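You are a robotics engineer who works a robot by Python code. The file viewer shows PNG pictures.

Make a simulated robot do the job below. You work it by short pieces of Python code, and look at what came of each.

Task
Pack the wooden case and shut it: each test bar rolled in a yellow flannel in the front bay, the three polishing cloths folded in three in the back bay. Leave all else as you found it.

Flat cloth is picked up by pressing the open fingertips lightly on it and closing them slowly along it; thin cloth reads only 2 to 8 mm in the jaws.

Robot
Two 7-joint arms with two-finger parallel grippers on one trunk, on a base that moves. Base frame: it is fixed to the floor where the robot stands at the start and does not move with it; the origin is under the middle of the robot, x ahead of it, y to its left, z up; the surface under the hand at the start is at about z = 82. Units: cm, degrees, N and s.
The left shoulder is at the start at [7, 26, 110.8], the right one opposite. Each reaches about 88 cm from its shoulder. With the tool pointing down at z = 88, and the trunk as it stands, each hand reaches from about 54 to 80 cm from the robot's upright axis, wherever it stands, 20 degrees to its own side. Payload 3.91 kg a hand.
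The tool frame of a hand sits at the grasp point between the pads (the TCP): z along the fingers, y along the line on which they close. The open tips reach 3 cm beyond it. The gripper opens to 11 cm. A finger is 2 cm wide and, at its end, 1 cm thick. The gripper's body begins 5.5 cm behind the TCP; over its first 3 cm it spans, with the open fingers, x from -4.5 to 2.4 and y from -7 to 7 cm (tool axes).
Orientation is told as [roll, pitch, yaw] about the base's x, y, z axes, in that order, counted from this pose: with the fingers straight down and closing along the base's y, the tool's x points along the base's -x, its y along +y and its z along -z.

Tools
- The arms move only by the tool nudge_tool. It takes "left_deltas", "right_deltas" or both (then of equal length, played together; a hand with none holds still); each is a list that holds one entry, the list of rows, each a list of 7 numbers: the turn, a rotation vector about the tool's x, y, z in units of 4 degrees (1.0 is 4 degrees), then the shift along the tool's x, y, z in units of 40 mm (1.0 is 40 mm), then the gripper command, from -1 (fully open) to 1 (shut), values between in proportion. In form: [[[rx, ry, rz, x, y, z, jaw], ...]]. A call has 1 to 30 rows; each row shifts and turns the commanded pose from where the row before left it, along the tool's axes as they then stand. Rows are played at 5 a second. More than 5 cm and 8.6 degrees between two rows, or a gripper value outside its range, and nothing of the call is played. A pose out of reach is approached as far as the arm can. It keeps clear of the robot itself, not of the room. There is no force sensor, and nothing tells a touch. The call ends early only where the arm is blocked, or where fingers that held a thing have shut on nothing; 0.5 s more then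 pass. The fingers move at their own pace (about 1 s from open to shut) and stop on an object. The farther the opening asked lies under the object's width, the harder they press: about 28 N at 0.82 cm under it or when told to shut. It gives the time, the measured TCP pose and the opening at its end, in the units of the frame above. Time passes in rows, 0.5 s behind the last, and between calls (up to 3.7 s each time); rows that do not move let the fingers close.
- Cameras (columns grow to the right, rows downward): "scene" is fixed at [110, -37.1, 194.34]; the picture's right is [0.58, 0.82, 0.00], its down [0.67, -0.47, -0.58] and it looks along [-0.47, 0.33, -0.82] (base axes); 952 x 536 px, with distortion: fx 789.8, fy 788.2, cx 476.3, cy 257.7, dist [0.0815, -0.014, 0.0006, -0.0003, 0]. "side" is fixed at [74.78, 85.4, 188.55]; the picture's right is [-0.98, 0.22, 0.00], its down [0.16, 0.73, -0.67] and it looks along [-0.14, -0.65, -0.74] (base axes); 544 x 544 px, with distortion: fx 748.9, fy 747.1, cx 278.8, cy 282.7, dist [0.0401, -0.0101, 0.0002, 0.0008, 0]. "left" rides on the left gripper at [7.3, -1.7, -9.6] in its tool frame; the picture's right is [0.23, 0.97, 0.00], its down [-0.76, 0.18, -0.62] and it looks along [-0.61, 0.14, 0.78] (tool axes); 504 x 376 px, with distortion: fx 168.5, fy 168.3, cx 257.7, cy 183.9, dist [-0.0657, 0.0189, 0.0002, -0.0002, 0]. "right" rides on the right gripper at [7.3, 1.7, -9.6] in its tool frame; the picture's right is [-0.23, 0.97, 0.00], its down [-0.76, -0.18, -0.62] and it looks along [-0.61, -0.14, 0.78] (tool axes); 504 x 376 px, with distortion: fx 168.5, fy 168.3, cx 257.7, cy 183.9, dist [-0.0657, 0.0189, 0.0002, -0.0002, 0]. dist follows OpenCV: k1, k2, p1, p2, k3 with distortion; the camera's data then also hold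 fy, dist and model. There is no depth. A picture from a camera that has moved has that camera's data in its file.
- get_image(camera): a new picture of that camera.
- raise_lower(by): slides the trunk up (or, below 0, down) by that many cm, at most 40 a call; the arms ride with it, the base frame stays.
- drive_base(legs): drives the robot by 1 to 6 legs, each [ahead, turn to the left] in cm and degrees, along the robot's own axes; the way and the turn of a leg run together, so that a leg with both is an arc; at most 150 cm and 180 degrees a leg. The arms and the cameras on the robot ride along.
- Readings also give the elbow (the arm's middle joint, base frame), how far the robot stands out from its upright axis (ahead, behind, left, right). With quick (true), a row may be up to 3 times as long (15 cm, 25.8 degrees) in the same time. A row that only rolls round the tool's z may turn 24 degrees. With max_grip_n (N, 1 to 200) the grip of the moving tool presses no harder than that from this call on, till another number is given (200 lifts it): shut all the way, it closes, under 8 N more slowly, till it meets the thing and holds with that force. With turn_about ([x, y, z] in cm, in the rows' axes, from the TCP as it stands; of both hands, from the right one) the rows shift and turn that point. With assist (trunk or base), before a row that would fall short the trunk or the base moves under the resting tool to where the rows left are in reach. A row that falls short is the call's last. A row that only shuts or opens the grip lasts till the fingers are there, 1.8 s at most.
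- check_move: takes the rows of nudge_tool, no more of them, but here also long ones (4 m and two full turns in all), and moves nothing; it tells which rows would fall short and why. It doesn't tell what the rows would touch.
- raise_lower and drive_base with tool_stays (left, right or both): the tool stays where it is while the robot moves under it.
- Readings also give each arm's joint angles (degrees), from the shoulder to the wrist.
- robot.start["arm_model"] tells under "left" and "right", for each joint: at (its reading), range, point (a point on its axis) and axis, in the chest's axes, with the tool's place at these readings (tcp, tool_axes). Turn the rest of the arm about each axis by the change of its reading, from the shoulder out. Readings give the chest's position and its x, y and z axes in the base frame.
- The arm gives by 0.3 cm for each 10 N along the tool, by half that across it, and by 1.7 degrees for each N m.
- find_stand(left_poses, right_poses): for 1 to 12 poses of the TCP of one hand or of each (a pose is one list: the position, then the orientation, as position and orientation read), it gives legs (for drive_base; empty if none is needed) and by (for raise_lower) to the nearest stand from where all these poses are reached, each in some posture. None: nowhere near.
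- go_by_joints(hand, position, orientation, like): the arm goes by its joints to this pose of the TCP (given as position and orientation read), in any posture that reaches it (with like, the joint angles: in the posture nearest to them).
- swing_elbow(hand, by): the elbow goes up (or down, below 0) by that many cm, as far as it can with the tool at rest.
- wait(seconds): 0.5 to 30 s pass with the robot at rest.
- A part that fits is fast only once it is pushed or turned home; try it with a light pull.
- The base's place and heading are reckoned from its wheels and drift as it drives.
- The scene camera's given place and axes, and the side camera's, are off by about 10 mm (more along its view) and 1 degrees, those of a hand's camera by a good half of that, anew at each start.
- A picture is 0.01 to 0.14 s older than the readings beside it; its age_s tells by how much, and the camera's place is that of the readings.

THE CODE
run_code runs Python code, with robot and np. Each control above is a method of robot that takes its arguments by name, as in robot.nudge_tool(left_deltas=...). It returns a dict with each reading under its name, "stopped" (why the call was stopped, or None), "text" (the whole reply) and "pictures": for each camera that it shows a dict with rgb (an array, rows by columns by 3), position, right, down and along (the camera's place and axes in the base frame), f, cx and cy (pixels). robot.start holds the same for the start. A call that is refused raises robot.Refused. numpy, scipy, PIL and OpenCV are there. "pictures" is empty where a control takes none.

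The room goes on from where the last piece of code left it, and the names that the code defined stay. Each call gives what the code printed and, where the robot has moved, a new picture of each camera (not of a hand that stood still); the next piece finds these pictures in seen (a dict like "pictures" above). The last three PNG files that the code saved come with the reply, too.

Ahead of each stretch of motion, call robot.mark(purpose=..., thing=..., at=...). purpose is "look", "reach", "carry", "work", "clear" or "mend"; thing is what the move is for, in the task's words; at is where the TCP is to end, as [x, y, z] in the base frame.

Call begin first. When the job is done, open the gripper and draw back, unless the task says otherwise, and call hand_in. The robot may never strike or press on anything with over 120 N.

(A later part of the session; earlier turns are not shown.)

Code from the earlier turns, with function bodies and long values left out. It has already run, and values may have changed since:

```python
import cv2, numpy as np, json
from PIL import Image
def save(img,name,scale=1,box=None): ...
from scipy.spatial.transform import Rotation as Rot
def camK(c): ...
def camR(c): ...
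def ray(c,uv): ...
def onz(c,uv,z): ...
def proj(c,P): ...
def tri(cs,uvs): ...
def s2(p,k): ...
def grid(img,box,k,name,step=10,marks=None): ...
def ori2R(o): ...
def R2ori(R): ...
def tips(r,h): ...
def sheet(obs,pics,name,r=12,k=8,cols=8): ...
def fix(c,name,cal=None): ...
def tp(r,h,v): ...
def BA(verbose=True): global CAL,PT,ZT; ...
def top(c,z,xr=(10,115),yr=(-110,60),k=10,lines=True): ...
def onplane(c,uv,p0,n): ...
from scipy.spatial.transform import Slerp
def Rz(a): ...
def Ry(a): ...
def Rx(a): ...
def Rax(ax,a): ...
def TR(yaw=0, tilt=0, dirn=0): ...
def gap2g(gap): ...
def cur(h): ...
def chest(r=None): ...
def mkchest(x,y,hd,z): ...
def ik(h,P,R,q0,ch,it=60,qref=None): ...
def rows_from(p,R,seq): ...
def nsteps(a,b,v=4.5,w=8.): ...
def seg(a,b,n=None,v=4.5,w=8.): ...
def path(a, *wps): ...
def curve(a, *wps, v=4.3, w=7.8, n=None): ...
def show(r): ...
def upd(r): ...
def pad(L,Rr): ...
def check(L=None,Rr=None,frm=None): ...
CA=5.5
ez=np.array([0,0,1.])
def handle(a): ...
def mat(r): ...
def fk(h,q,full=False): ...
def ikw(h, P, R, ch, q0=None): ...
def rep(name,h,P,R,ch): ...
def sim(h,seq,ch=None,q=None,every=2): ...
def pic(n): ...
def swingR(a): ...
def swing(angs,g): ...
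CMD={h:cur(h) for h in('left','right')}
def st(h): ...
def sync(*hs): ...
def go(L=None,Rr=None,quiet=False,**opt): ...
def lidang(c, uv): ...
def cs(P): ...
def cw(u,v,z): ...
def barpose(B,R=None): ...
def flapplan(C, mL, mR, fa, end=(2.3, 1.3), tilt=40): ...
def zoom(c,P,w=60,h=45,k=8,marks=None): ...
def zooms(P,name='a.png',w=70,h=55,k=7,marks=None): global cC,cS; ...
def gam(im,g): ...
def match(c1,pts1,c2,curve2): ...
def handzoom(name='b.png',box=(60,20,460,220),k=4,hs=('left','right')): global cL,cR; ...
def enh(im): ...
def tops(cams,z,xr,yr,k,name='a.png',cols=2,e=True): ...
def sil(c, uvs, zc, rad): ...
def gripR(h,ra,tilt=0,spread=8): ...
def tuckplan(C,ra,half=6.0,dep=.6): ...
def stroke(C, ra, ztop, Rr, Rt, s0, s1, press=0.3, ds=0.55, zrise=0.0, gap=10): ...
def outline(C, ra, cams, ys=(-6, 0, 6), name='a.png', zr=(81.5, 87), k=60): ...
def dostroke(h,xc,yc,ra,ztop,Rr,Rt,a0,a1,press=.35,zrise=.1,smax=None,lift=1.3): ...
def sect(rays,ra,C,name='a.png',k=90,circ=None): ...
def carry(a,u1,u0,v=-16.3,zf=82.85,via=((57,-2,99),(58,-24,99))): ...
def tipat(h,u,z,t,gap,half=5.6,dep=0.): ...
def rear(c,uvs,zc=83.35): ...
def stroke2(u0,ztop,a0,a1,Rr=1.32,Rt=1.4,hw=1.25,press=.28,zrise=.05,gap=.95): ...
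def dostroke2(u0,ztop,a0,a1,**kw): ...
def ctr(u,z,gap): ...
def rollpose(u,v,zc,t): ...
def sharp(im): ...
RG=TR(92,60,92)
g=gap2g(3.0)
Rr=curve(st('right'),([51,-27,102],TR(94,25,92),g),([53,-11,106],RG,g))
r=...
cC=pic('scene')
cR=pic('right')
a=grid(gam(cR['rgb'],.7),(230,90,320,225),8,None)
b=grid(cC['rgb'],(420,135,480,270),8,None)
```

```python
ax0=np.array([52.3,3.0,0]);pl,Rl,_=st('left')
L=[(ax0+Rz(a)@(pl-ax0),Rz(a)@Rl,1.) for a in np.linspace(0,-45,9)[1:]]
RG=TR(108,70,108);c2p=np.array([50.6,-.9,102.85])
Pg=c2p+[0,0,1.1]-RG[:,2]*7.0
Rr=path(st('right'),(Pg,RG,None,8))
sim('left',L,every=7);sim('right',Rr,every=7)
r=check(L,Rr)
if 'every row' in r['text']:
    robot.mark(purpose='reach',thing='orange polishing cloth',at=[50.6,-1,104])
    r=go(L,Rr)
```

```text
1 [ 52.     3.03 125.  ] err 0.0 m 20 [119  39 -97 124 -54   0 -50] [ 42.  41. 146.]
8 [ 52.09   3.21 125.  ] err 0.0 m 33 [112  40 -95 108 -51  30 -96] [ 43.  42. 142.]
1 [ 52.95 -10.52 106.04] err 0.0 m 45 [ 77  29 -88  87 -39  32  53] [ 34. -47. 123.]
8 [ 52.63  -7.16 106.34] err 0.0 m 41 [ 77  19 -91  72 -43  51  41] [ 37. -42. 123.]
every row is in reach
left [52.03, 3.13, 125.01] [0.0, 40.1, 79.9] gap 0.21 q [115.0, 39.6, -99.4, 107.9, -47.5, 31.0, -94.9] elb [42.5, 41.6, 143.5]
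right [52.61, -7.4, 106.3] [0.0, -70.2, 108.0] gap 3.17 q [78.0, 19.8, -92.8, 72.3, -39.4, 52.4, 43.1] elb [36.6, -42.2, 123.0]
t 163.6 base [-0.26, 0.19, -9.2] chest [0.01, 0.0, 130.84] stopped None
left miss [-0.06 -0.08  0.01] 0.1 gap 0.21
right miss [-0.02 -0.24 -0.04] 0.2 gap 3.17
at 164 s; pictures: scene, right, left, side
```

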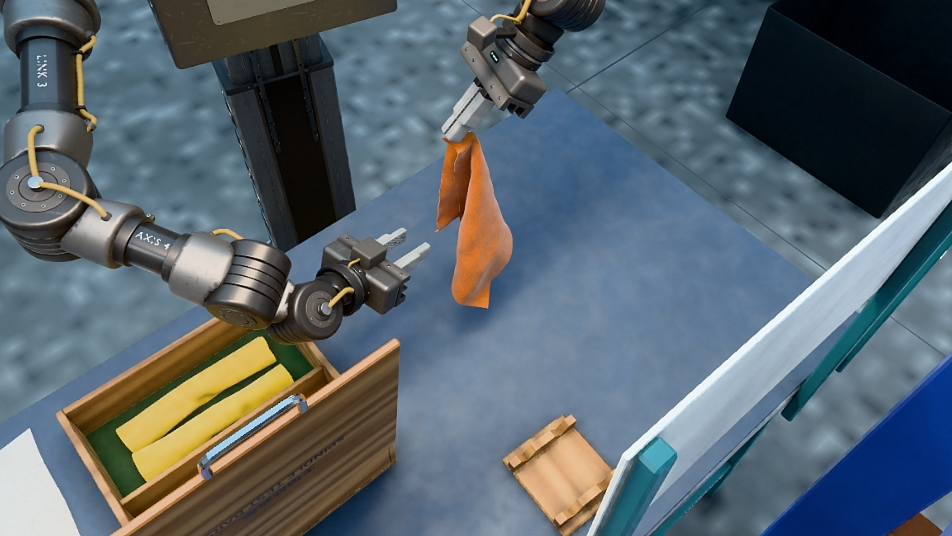

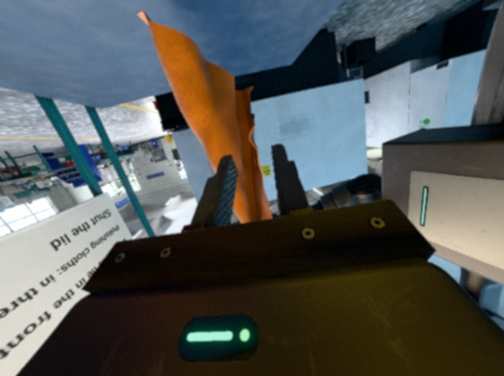

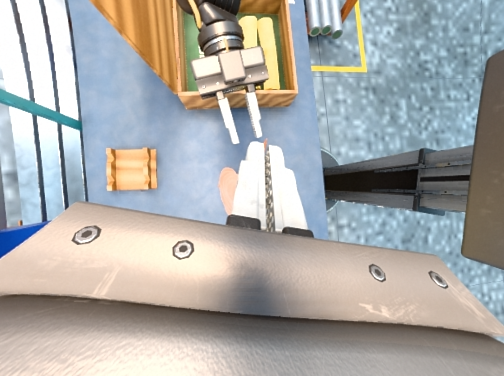

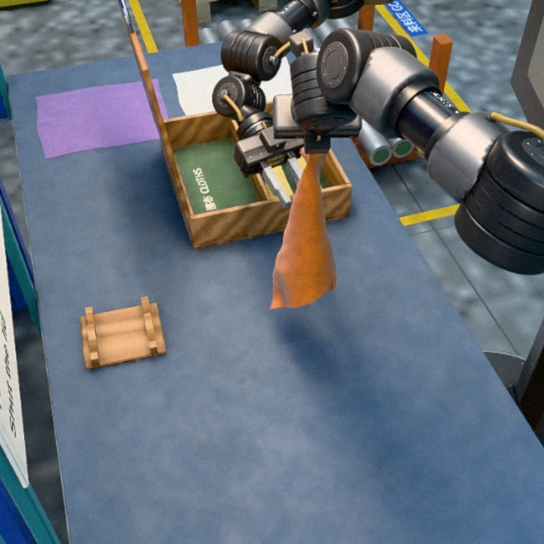

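```python
cC=pic('scene');cR=pic('right');cS=pic('side')
a=grid(gam(cR['rgb'],.7),(200,80,310,225),7,None);b=grid(cC['rgb'],(385,150,495,295),7,None)
Image.fromarray(np.hstack([a,b])).save('a.png')
```

```text
at 165 s; pictures: a.png
```

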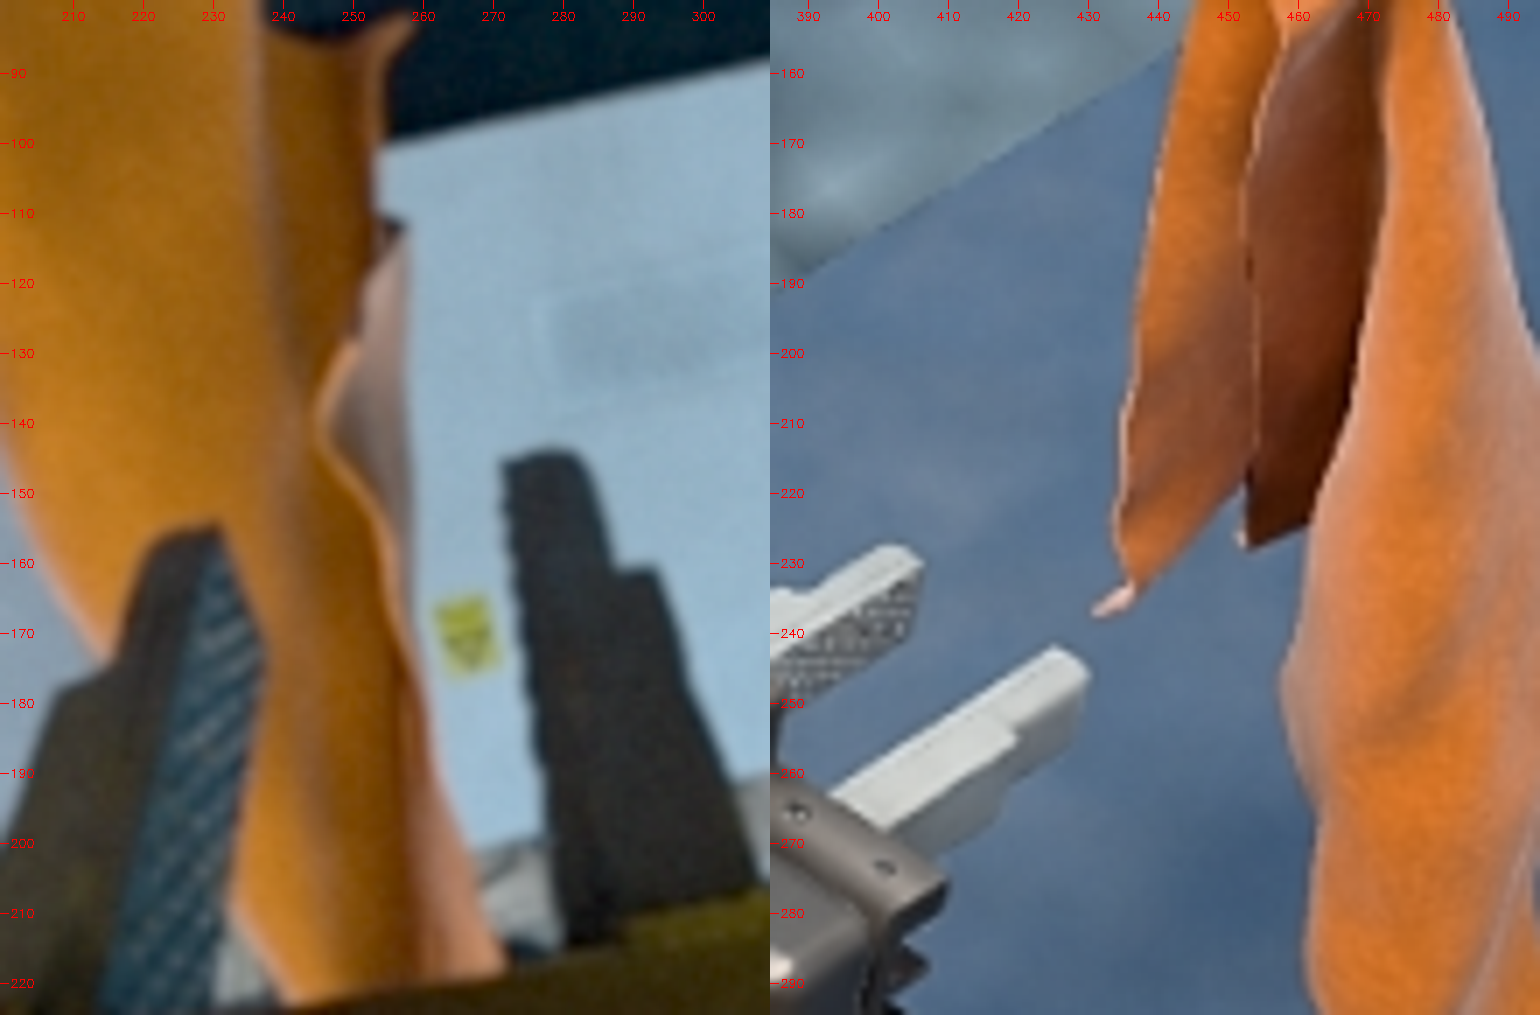

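```python
for w in[(250.5,128.5),(245,141),(247,134)]: print(w,tri([cC,cR],[(430.5,237.5),w]),tri([cC,cR],[(436,233),w]))
print('c1',tri([cC,cR],[(452,227),(258,82)]))
print('short');match(cC,[(434,225),(435,210),(438,190)],cR,[(250,129),(245,141),(254,154),(258,175),(258,200),(260,218)])
print('long');match(cC,[(442,229),(448,222)],cR,[(250,129),(252,120),(257,112)])
print(cur('right'))
c2=pic('scene');grid(c2['rgb'],(400,190,480,270),10,'a.png')
```

```text
(250.5, 128.5) (array([ 50.8 ,  -1.63, 102.65]), array([0.08, 0.08])) (array([ 50.58,  -0.52, 102.64]), array([0.06, 0.06]))
(245, 141) (array([ 51.6 ,  -2.05, 103.72]), array([0.02, 0.02])) (array([ 51.43,  -0.98, 103.78]), array([0.04, 0.04]))
(247, 134) (array([ 51.22,  -1.82, 103.13]), array([0.01, 0.01])) (array([ 51.02,  -0.73, 103.15]), array([0.03, 0.03]))
c1 (array([47.38,  4.36, 97.18]), array([0.11, 0.11]))
short
(434, 225) [([50.9, -1.0, 105.1], np.float64(0.0))]
(435, 210) [([51.2, -0.8, 108.7], np.float64(0.01))]
(438, 190) []
long
(442, 229) [([50.4, 0.6, 102.7], np.float64(0.08)), ([50.4, 0.6, 102.6], np.float64(0.08)), ([50.4, 0.6, 102.6], np.float64(0.08)), ([50.3, 0.7, 102.5], np.float64(0.07)), ([50.3, 0.7, 102.4], np.float64(0.07)), ([50.3, 0.7, 102.4], np.float64(0.07)), ([50.3, 0.7, 102.4], np.float64(0.07)), ([50.2, 0.7, 102.3], np.float64(0.07)), ([50.2, 0.7, 102.3], np.float64(0.07)), ([50.2, 0.8, 102.3], np.float64(0.07)), ([50.2, 0.8, 102.2], np.float64(0.07)), ([50.1, 0.8, 102.1], np.float64(0.06)), ([50.1, 0.8, 102.1], np.float64(0.06)), ([50.1, 0.9, 102.1], np.float64(0.06)), ([50.0, 0.9, 102.0], np.float64(0.06)), ([50.0, 0.9, 102.0], np.float64(0.06)), ([50.0, 0.9, 101.9], np.float64(0.06)), ([49.9, 0.9, 101.8], np.float64(0.05)), ([49.9, 1.0, 101.8], np.float64(0.05)), ([49.9, 1.0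, 101.8], np.float64(0.05))]
(448, 222) [([50.0, 2.0, 102.7], np.float64(0.06)), ([50.0, 2.0, 102.7], np.float64(0.06)), ([50.0, 2.1, 102.6], np.float64(0.06)), ([50.0, 2.1, 102.6], np.float64(0.06)), ([50.0, 2.1, 102.6], np.float64(0.06)), ([49.9, 2.1, 102.5], np.float64(0.06)), ([49.9, 2.2, 102.4], np.float64(0.07)), ([49.8, 2.2, 102.4], np.float64(0.07)), ([49.8, 2.2, 102.3], np.float64(0.07)), ([49.8, 2.2, 102.3], np.float64(0.07)), ([49.8, 2.2, 102.2], np.float64(0.07)), ([49.7, 2.2, 102.2], np.float64(0.07)), ([49.7, 2.3, 102.1], np.float64(0.08)), ([49.6, 2.3, 102.1], np.float64(0.08)), ([49.6, 2.3, 102.0], np.float64(0.08)), ([49.6, 2.3, 102.0], np.float64(0.08)), ([49.6, 2.3, 101.9], np.float64(0.08)), ([49.6, 2.4, 101.9], np.float64(0.08)), ([49.0, 2.6, 101.3], np.float64(0.0)), ([49.0, 2.7, 101.2], np.float64(0.0))]
(array([ 52.61,  -7.4 , 106.3 ]), array([[ 0.1 , -0.95, -0.29],
       [-0.32, -0.31,  0.89],
       [-0.94, -0.  , -0.34]]))
at 165 s; pictures: a.png
```

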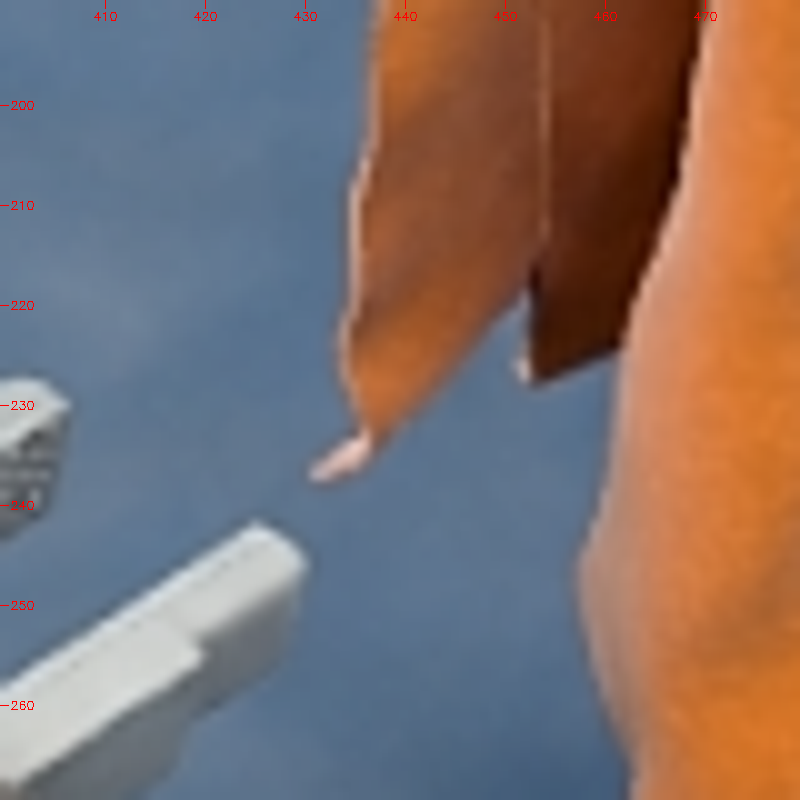

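```python
Pg=np.array([50.4,1.25,103.1])-RG[:,2]*3
robot.mark(purpose='reach',thing='orange polishing cloth',at=[float(v) for v in Pg])
r=go(None,path(st('right'),(Pg-RG[:,2]*2.5,None,None,1),(Pg,None,None,2),(None,None,1.,2),(None,None,1.,1)))
cC=pic('scene');cR=pic('right');cS=pic('side')
a=grid(gam(cR['rgb'],.7),(200,80,310,225),7,None);b=grid(cC['rgb'],(385,150,495,295),7,None)
Image.fromarray(np.hstack([a,b])).save('a.png')
```

```text
left [52.06, 3.11, 124.98] [0.1, 40.1, 80.0] gap 0.21 q [114.9, 39.6, -99.4, 108.0, -47.5, 30.9, -94.9] elb [42.5, 41.6, 143.5]
right [51.23, -1.67, 104.02] [0.1, -70.2, 107.9] gap 0.18 q [74.2, 14.7, -91.3, 72.7, -37.8, 45.9, 44.4] elb [37.3, -39.0, 120.6]
t 167.2 base [-0.26, 0.19, -9.2] chest [0.04, 0.0, 130.84] stopped None
right miss [-0.04 -0.24 -0.11] 0.2 gap 0.18
at 167 s; pictures: scene, right, side, a.png
```

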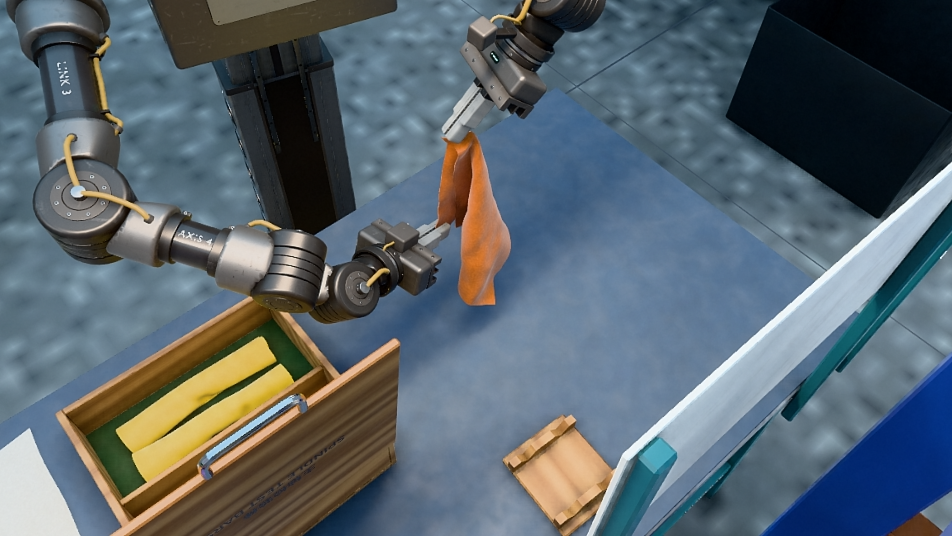

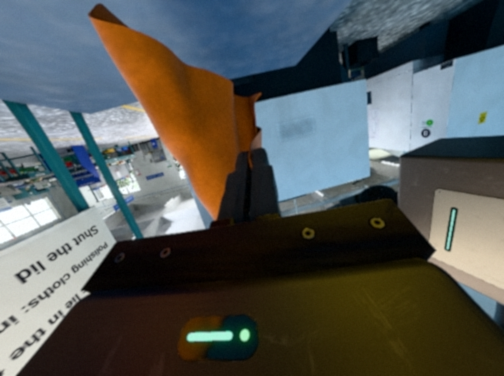

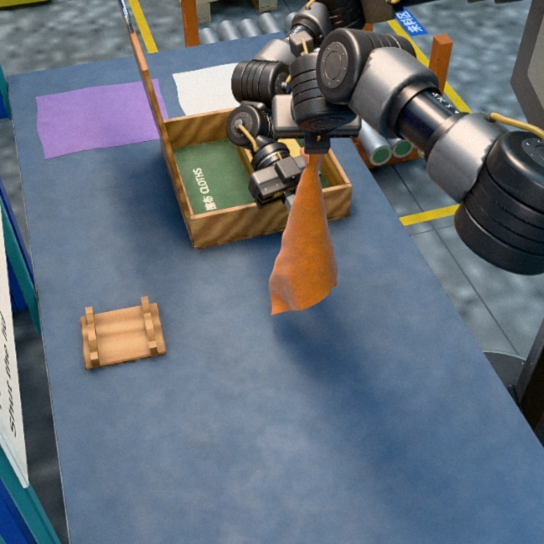

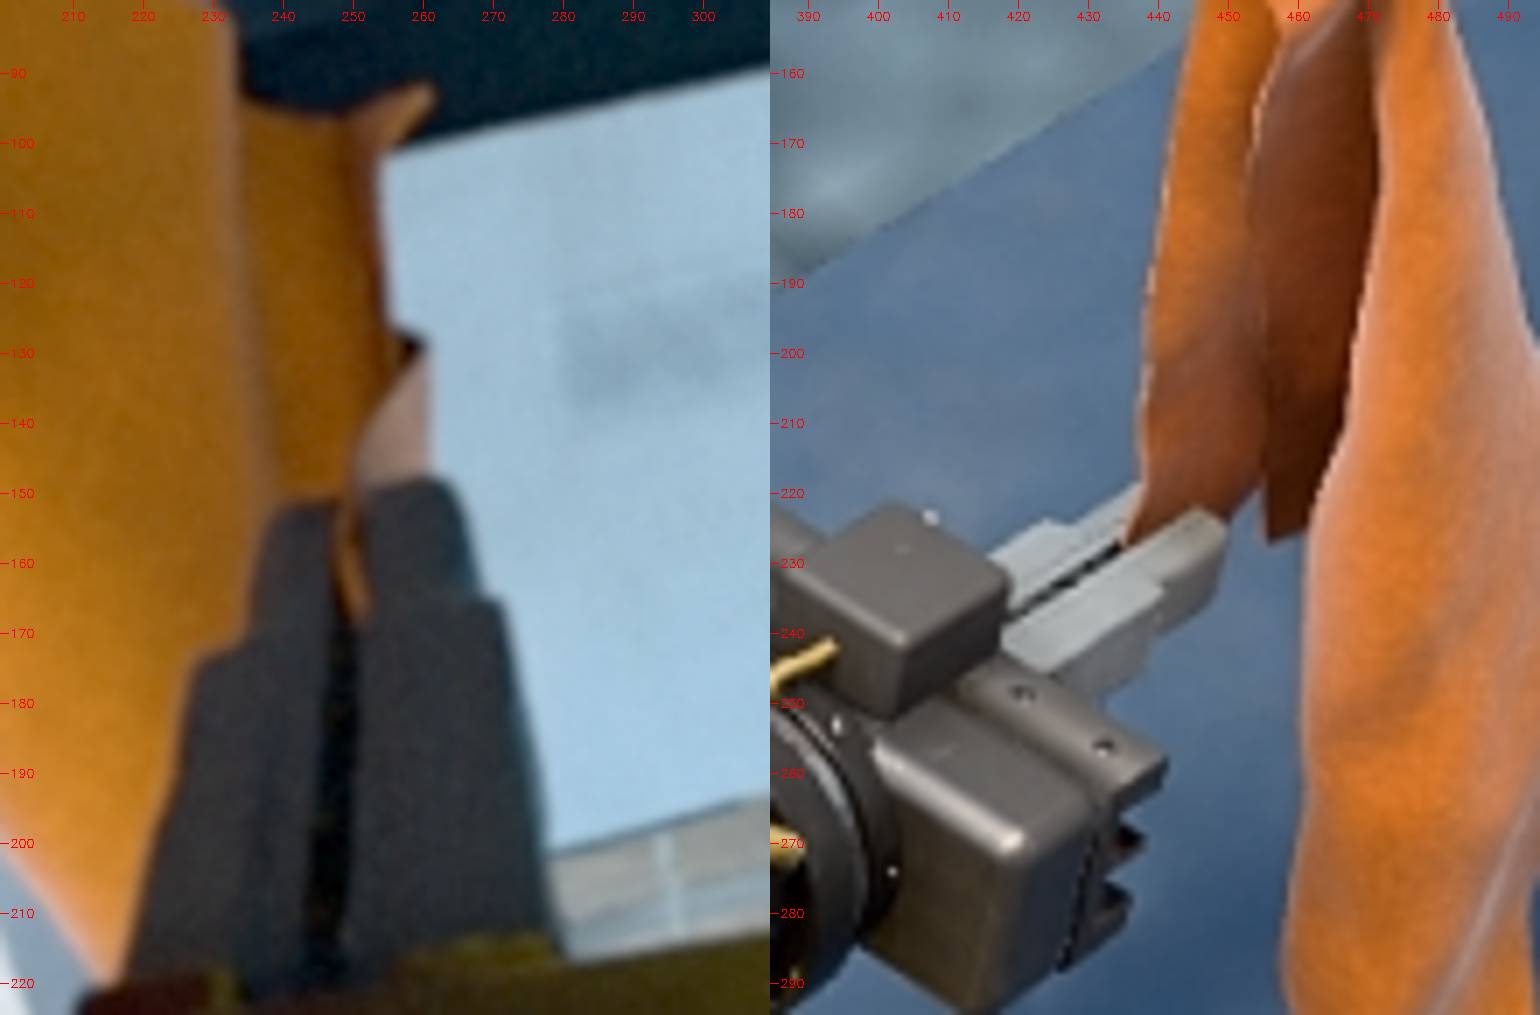

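```python
U=Rz(CA)@np.array([1.,0,0]);V=Rz(CA)@np.array([0,1.,0])
def tip(s): return np.array(s[0])+s[1][:,2]*3
def fromtip(T,R,g=1.): return (np.array(T,float)-R[:,2]*3,R,g)
tl,tr=tip(st('left')),tip(st('right'));print(tl,tr,np.linalg.norm(tl-tr))
C0=(tl+tr)/2;d0=(tl-tr)/np.linalg.norm(tl-tr);C1=np.array([59,3.5,114.5])
n=19;L=[];Rr=[]
slR=Slerp([0,1],Rot.from_matrix([st('right')[1],TR(CA+90,10,CA+90)]))
sd=Rot.align_vectors([V],[d0])[0].as_rotvec()
for t in np.arange(1,n+1)/n:
    e=t*t*(3-2*t)*.5+t*.5
    d=Rot.from_rotvec(sd*e).apply(d0);C=C0+(C1-C0)*e;w=np.interp(t,[0,.3,1],[np.linalg.norm(tl-tr),19.3,20.8])
    yaw=80+(228-80)*t
    L.append(fromtip(C+d*w/2,TR(yaw,np.interp(t,[0,1],[40,20]),np.interp(t,[0,1],[-100,-10]))))
    Rr.append(fromtip(C-d*w/2,slR(e).as_matrix()))
print(np.abs(np.array(rows_from(*CMD['left'],L))[:,:3]).max(), np.linalg.norm(np.array(rows_from(*CMD['left'],L))[:,:3],axis=1).max()*4)
sim('left',L,every=6);sim('right',Rr,every=6)
r=check(L,Rr)
```

```text
[ 51.75   1.31 122.7 ] [ 50.4    1.25 103.1 ] 19.648607933475517
1.8721250230414193 7.742525070855984
1 [ 52.12   3.72 125.04] err 0.0 m 34 [115  41 -98 110 -50  27 -88] [ 42.  42. 143.]
7 [ 53.22   8.45 124.34] err 0.0 m 25 [119  44 -99 119 -58  12 -43] [ 40.  44. 145.]
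13 [ 55.19  12.83 120.97] err 0.0 m 21 [ 124   41 -109  122  -63    3    3] [ 40.  43. 147.]
19 [ 56.99  14.03 117.32] err 0.0 m 18 [ 125   31 -119  116  -66    3   49] [ 42.  37. 149.]
1 [ 51.54  -1.8  104.3 ] err 0.0 m 38 [ 75  15 -91  73 -39  45  45] [ 38. -39. 121.]
7 [ 54.25  -5.11 107.  ] err 0.0 m 34 [ 86  14 -95  75 -50  36  49] [ 39. -39. 128.]
13 [ 57.67  -7.54 112.52] err 0.0 m 26 [ 104    6 -107   70  -58   36   57] [ 39. -33. 139.]
19 [ 60.05  -7.37 117.45] err 0.0 m 15 [ 116   -8 -121   59  -62   45   59] [ 38. -24. 145.]
every row is in reach
at 167 s; pictures: scene, side
```

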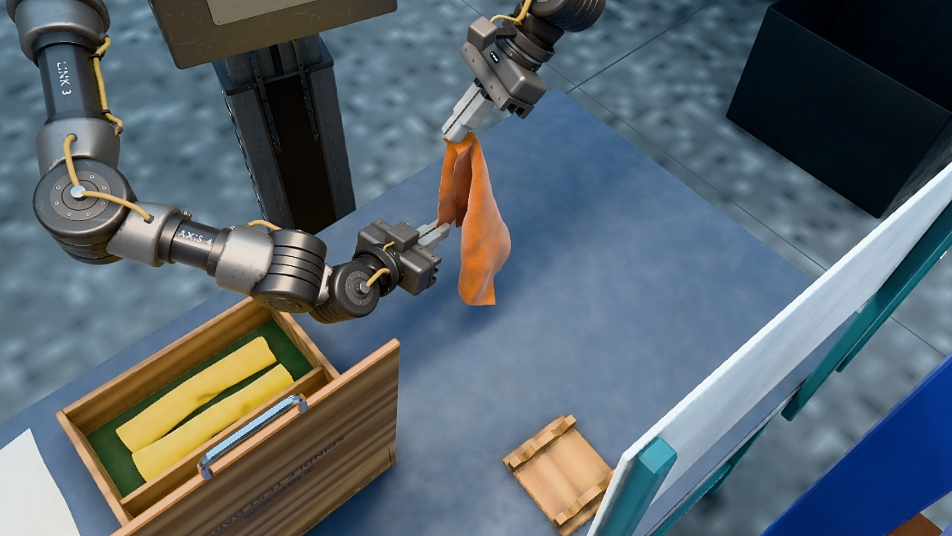

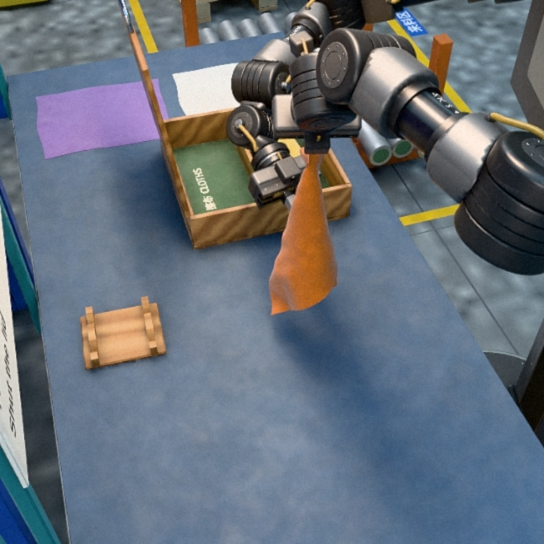

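```python
robot.mark(purpose='work',thing='orange polishing cloth',at=[60,-7.4,117.5])
r=go(L,Rr)
zooms([59,3.5,101],'a.png',w=120,h=120,k=3)
```

```text
left [56.94, 13.97, 117.32] [17.5, 10.5, -130.4] gap 0.21 q [122.3, 32.6, -114.2, 116.5, -69.4, 1.4, 49.2] elb [42.4, 37.8, 147.6]
right [59.98, -7.56, 117.41] [0.1, -10.0, 95.6] gap 0.18 q [112.4, -7.9, -114.0, 54.9, -71.8, 40.2, 51.7] elb [38.4, -24.3, 143.8]
t 171.4 base [-0.26, 0.19, -9.2] chest [0.02, 0.01, 130.82] stopped None
left miss [-0.05 -0.06  0.  ] 0.3 gap 0.21
right miss [-0.07 -0.19 -0.04] 0.2 gap 0.18
at 172 s; pictures: scene, right, left, side, a.png
```

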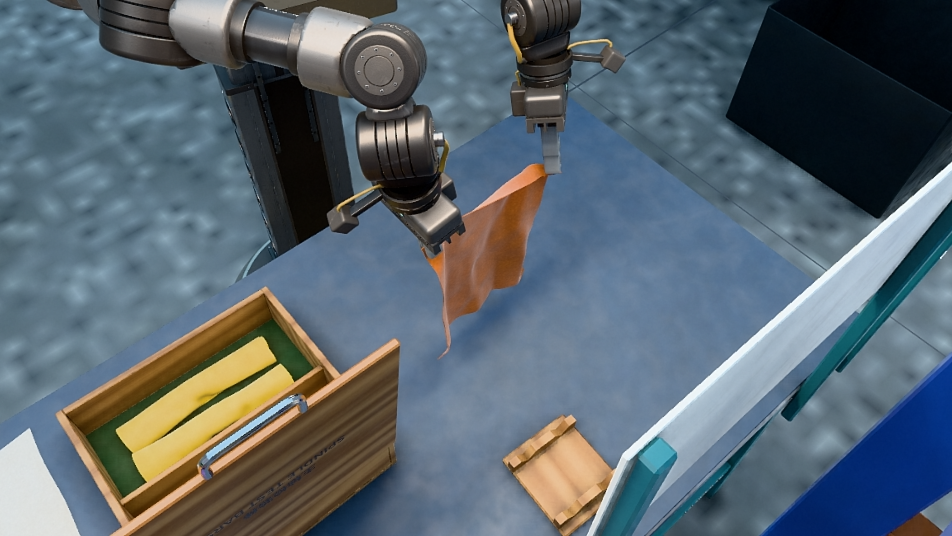

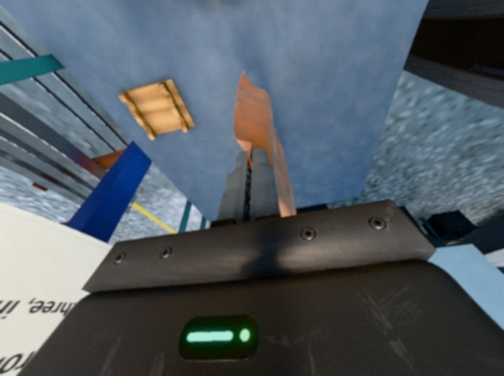

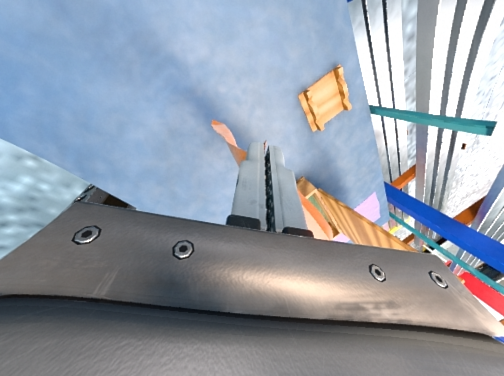

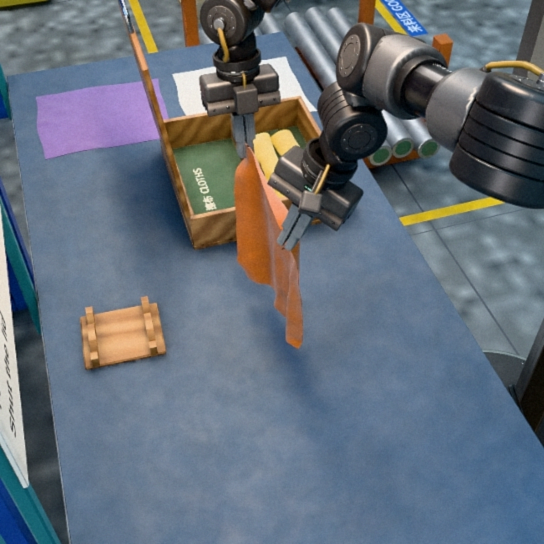

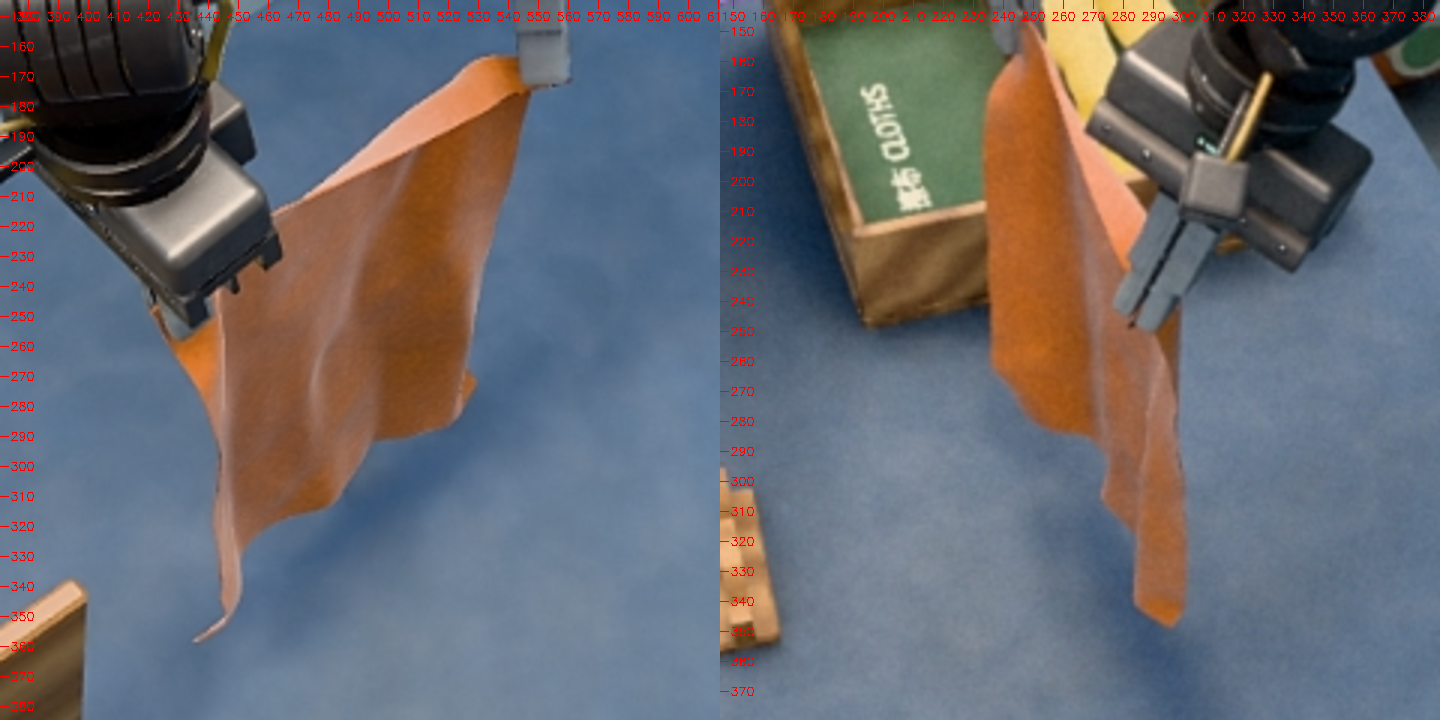

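```python
cC=pic('scene');cS=pic('side');cR=pic('right');cL=pic('left')
a=grid(cC['rgb'],(405,150,575,370),5,None);b=grid(cS['rgb'],(215,135,335,355),5,None)
Image.fromarray(np.hstack([a,b])).save('a.png')
handzoom('b.png',box=(170,50,340,230),k=4)
```

```text
at 174 s; pictures: a.png, b.png
```

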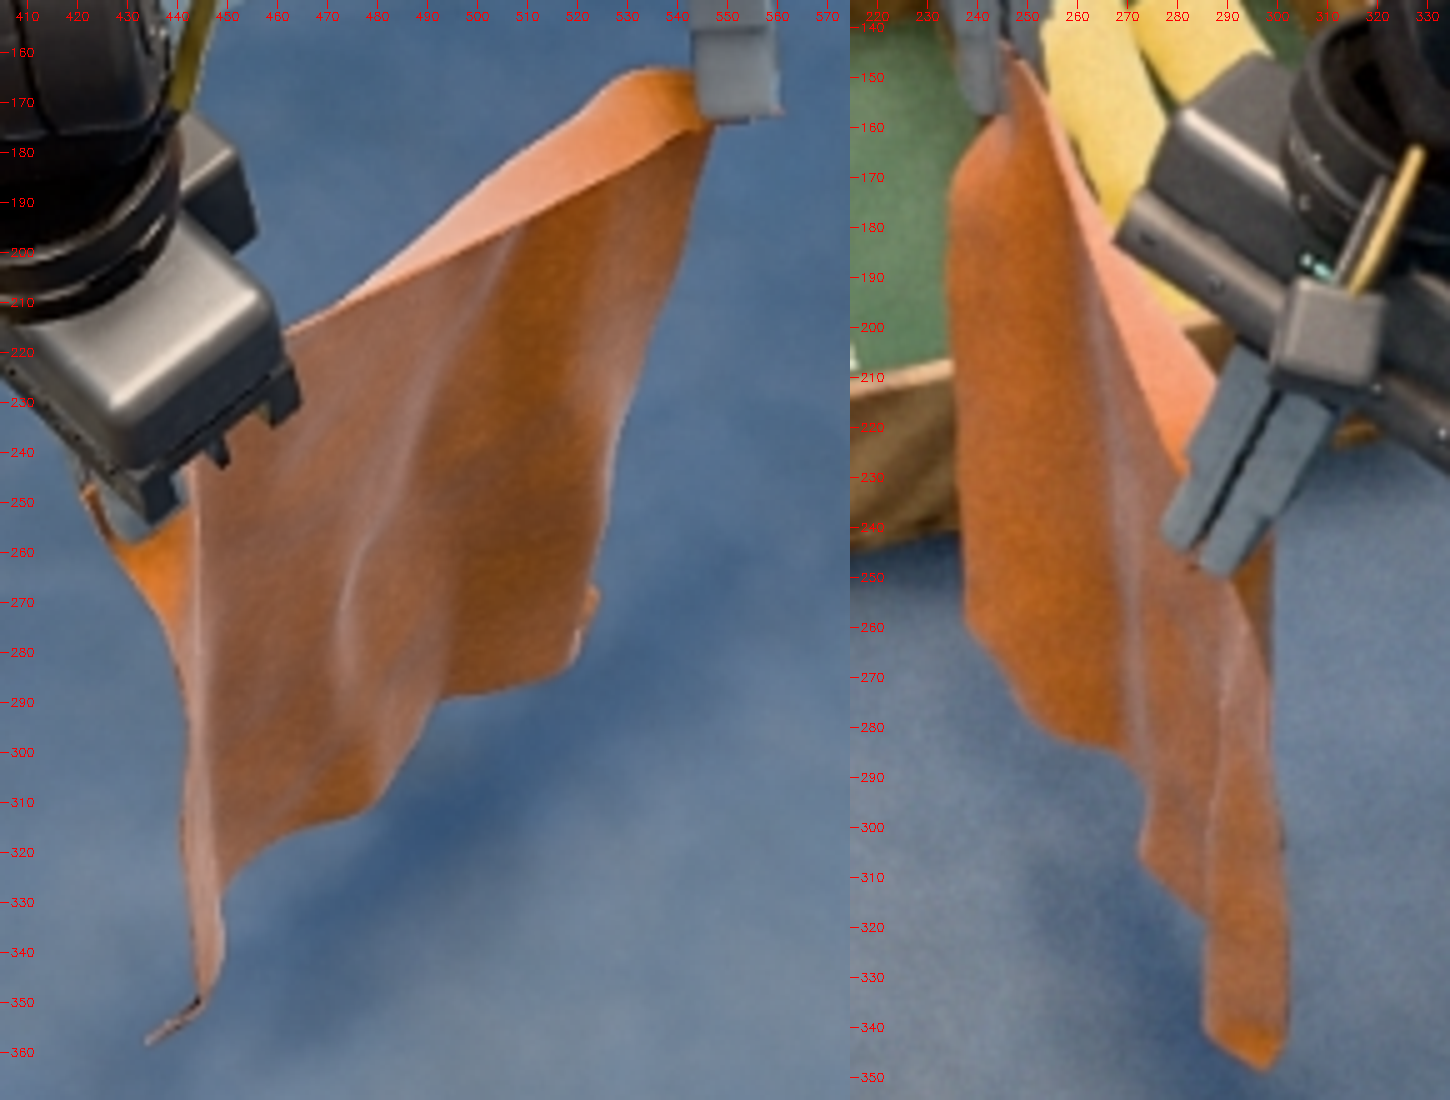

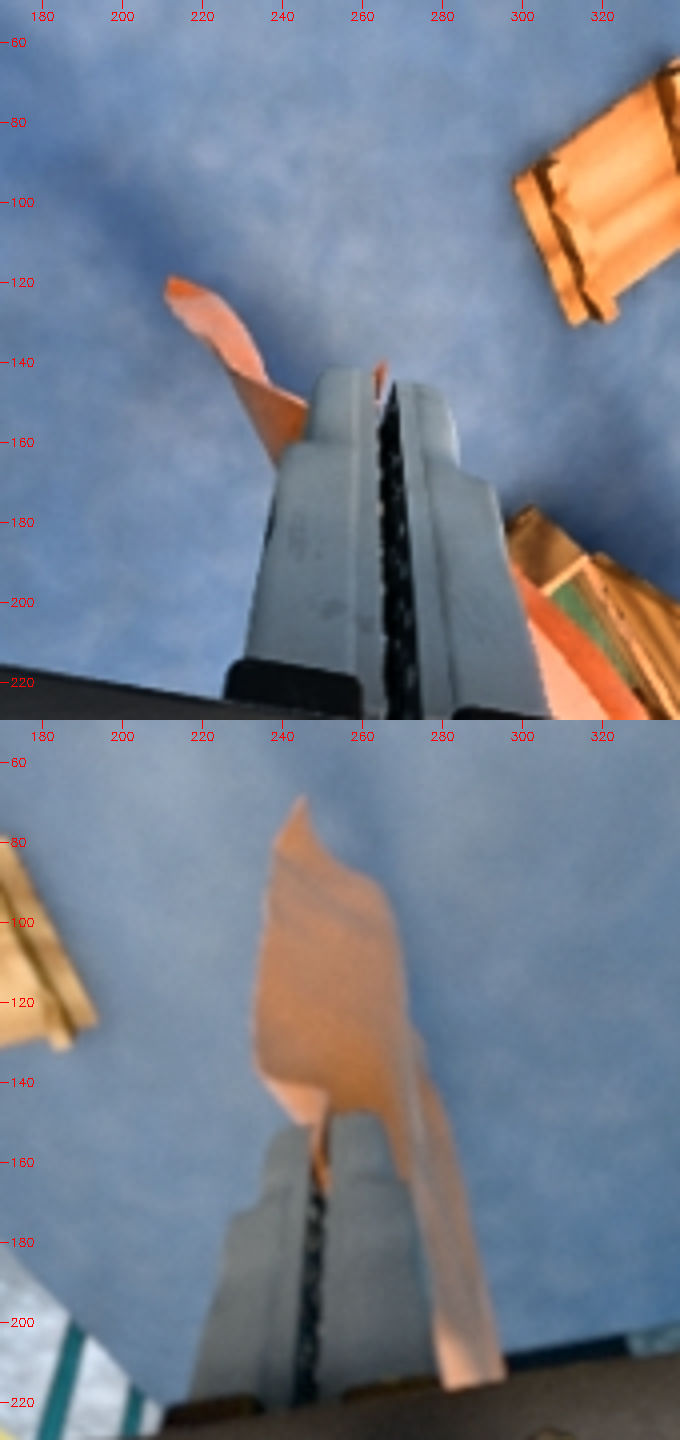

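```python
RLh=st('left')[1];RR0=TR(CA+90,0,0);w=21.1
def both(C,RL,RR,w,g=1.): return fromtip(C+V*w/2,RL,g),fromtip(C-V*w/2,RR,g)
def Cu(du,z): return np.array([C1[0],C1[1],0])+U*du+ez*z
wp=[both(Cu(-2.5,110),RLh,TR(CA+90,4,CA+90),21.0),both(Cu(-11,100.5),RLh,RR0,w),both(Cu(-20,92),RLh,RR0,w),both(Cu(-28,86.5),RLh,RR0,w)]
L=curve(st('left'),*[a for a,b in wp],n=15);Rr=curve(st('right'),*[b for a,b in wp],n=15)
sim('left',L,every=7);sim('right',Rr,every=7)
r=check(L,Rr)
if 'every row' in r['text']:
    robot.mark(purpose='work',thing='orange polishing cloth',at=[float(v) for v in Rr[-1][0]])
    r=go(L,Rr)
    cC=pic('scene');cS=pic('side');tops([cC,cS],82.2,(22,70),(-18,24),18,'a.png',e=False)
```

```text
1 [ 55.78  13.97 114.94] err 0.0 m 18 [ 122   32 -118  120  -66   -1   52] [ 43.  37. 147.]
8 [ 43.64  12.9  100.87] err 0.0 m 4 [ 106   20 -127  140  -65  -31   81] [ 48.  29. 139.]
11 [37.81 12.33 95.42] err 0.4 m 1 [  98    4 -137  143  -67  -45  102] [ 48.  19. 134.]
12 [35.73 12.13 93.77] err 0.9 m 1 [  95   -3 -142  143  -69  -50  112] [ 48.  15. 132.]
13 [33.58 11.93 92.2 ] err 1.3 m 1 [  91  -12 -146  143  -73  -53  125] [ 46.  10. 129.]
14 [31.37 11.71 90.72] err 3.2 m 1 [  84  -18 -146  143  -83  -54  141] [ 43.   6. 125.]
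15 [29.11 11.5  89.32] err 6.8 m 1 [  80  -22 -146  143  -83  -55  153] [ 42.   4. 122.]
1 [ 58.82  -7.38 115.09] err 0.0 m 15 [ 113   -8 -118   63  -66   38   59] [ 38. -25. 144.]
8 [ 46.66  -8.27 101.04] err 0.0 m 21 [ 103   -2 -116   97  -62   10   83] [ 40. -29. 138.]
15 [32.14 -9.69 89.5 ] err 0.0 m 19 [  86   -2 -120  117  -65  -17  101] [ 40. -29. 126.]
left hand would fall short: row 13, 14, 15 (row 13: joint 3, 4 at its end (1 is at the shoulder); short by 1.8 cm and 0.0 degrees; another posture of the arm reaches the last pose; with assist the robot looks for a place from which the rows are in reach)
at 174 s; pictures: scene, side
```

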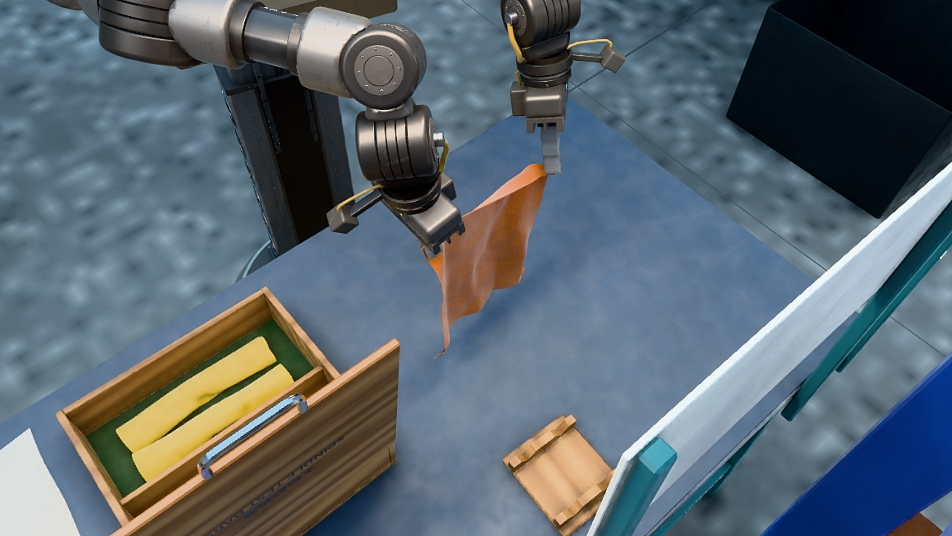

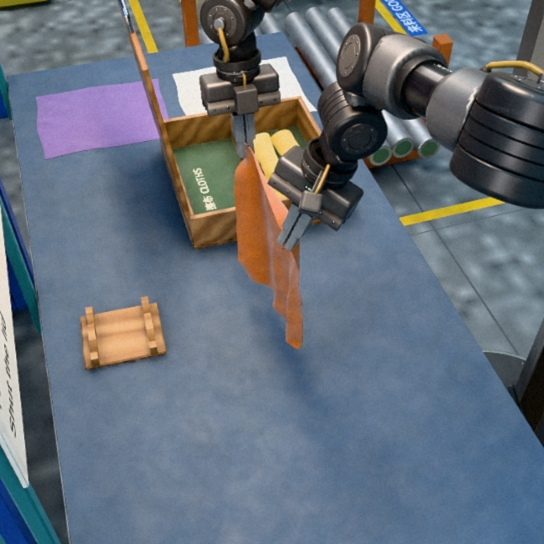

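```python
RL1=TR(-120,0,0)
def Cu(du,z,dv=0): return np.array([C1[0],C1[1],0])+U*du+V*dv+ez*z
wp=[both(Cu(-2.5,110,-.8),TR(-128,13,-10),TR(CA+90,4,CA+90),21.0),both(Cu(-11,100.5,-1),RL1,RR0,w),both(Cu(-20,92,-1),RL1,RR0,w),both(Cu(-28,86.5,-1),RL1,RR0,w)]
def curve2(wp,n):
    # both hands on one clock
    from scipy.interpolate import PchipInterpolator
    wp=[(st('left'),st('right'))]+list(wp)
    d=[max(np.linalg.norm(tip(b[i])-tip(a[i])) for i in(0,1))+1e-3 for a,b in zip(wp,wp[1:])];s=np.r_[0,np.cumsum(d)];ts=np.arange(1,n+1)/n*s[-1];ts[-1]=s[-1];out=[]
    for i in(0,1):
        f=PchipInterpolator(s,np.array([tip(p[i]) for p in wp]));sl=Slerp(s,Rot.from_matrix([p[i][1] for p in wp]))
        out.append([fromtip(f(t),sl(t).as_matrix(),float(np.interp(t,s,[p[i][2] for p in wp]))) for t in ts])
    return out
L,Rr=curve2(wp,15)
sim('left',L,every=7);sim('right',Rr,every=7)
r=check(L,Rr)
if 'every row' in r['text']:
    robot.mark(purpose='work',thing='orange polishing cloth',at=[float(v) for v in Rr[-1][0]])
    r=go(L,Rr)
    cC=pic('scene');cS=pic('side');tops([cC,cS],82.2,(22,70),(-18,24),18,'a.png',e=False)
```

```text
1 [ 56.01  13.45 115.02] err 0.0 m 18 [ 122   30 -118  116  -66    3   52] [ 43.  36. 148.]
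8 [ 44.77  11.71 101.08] err 0.0 m 20 [ 105   25 -120  124  -63   -2   74] [ 47.  32. 138.]
15 [30.21 10.32 89.5 ] err 0.0 m 9 [  84   10 -127  135  -66  -30  100] [ 48.  23. 125.]
1 [ 58.89  -7.88 115.12] err 0.0 m 16 [ 113   -7 -118   63  -66   38   59] [ 38. -25. 144.]
8 [ 46.79  -9.3  101.08] err 0.0 m 22 [ 103    0 -116   97  -62    9   83] [ 40. -30. 138.]
15 [ 32.24 -10.68  89.5 ] err 0.0 m 20 [  86    0 -121  118  -64  -18  101] [ 40. -30. 126.]
every row is in reach
left [30.22, 10.18, 89.51] [0.1, -0.1, -120.2] gap 0.21 q [83.1, 10.1, -125.5, 135.3, -67.2, -30.5, 100.0] elb [48.4, 22.8, 124.5]
right [32.22, -10.88, 89.42] [-0.2, -0.2, 95.8] gap 0.18 q [85.0, 0.8, -120.0, 118.3, -65.0, -18.4, 99.9] elb [40.3, -30.6, 126.0]
t 177.6 base [-0.26, 0.19, -9.2] chest [0.03, -0.01, 130.84] stopped None
left miss [ 0.01 -0.14  0.01] 0.2 gap 0.21
right miss [-0.02 -0.2  -0.08] 0.4 gap 0.18
at 178 s; pictures: scene, right, left, side, a.png
```

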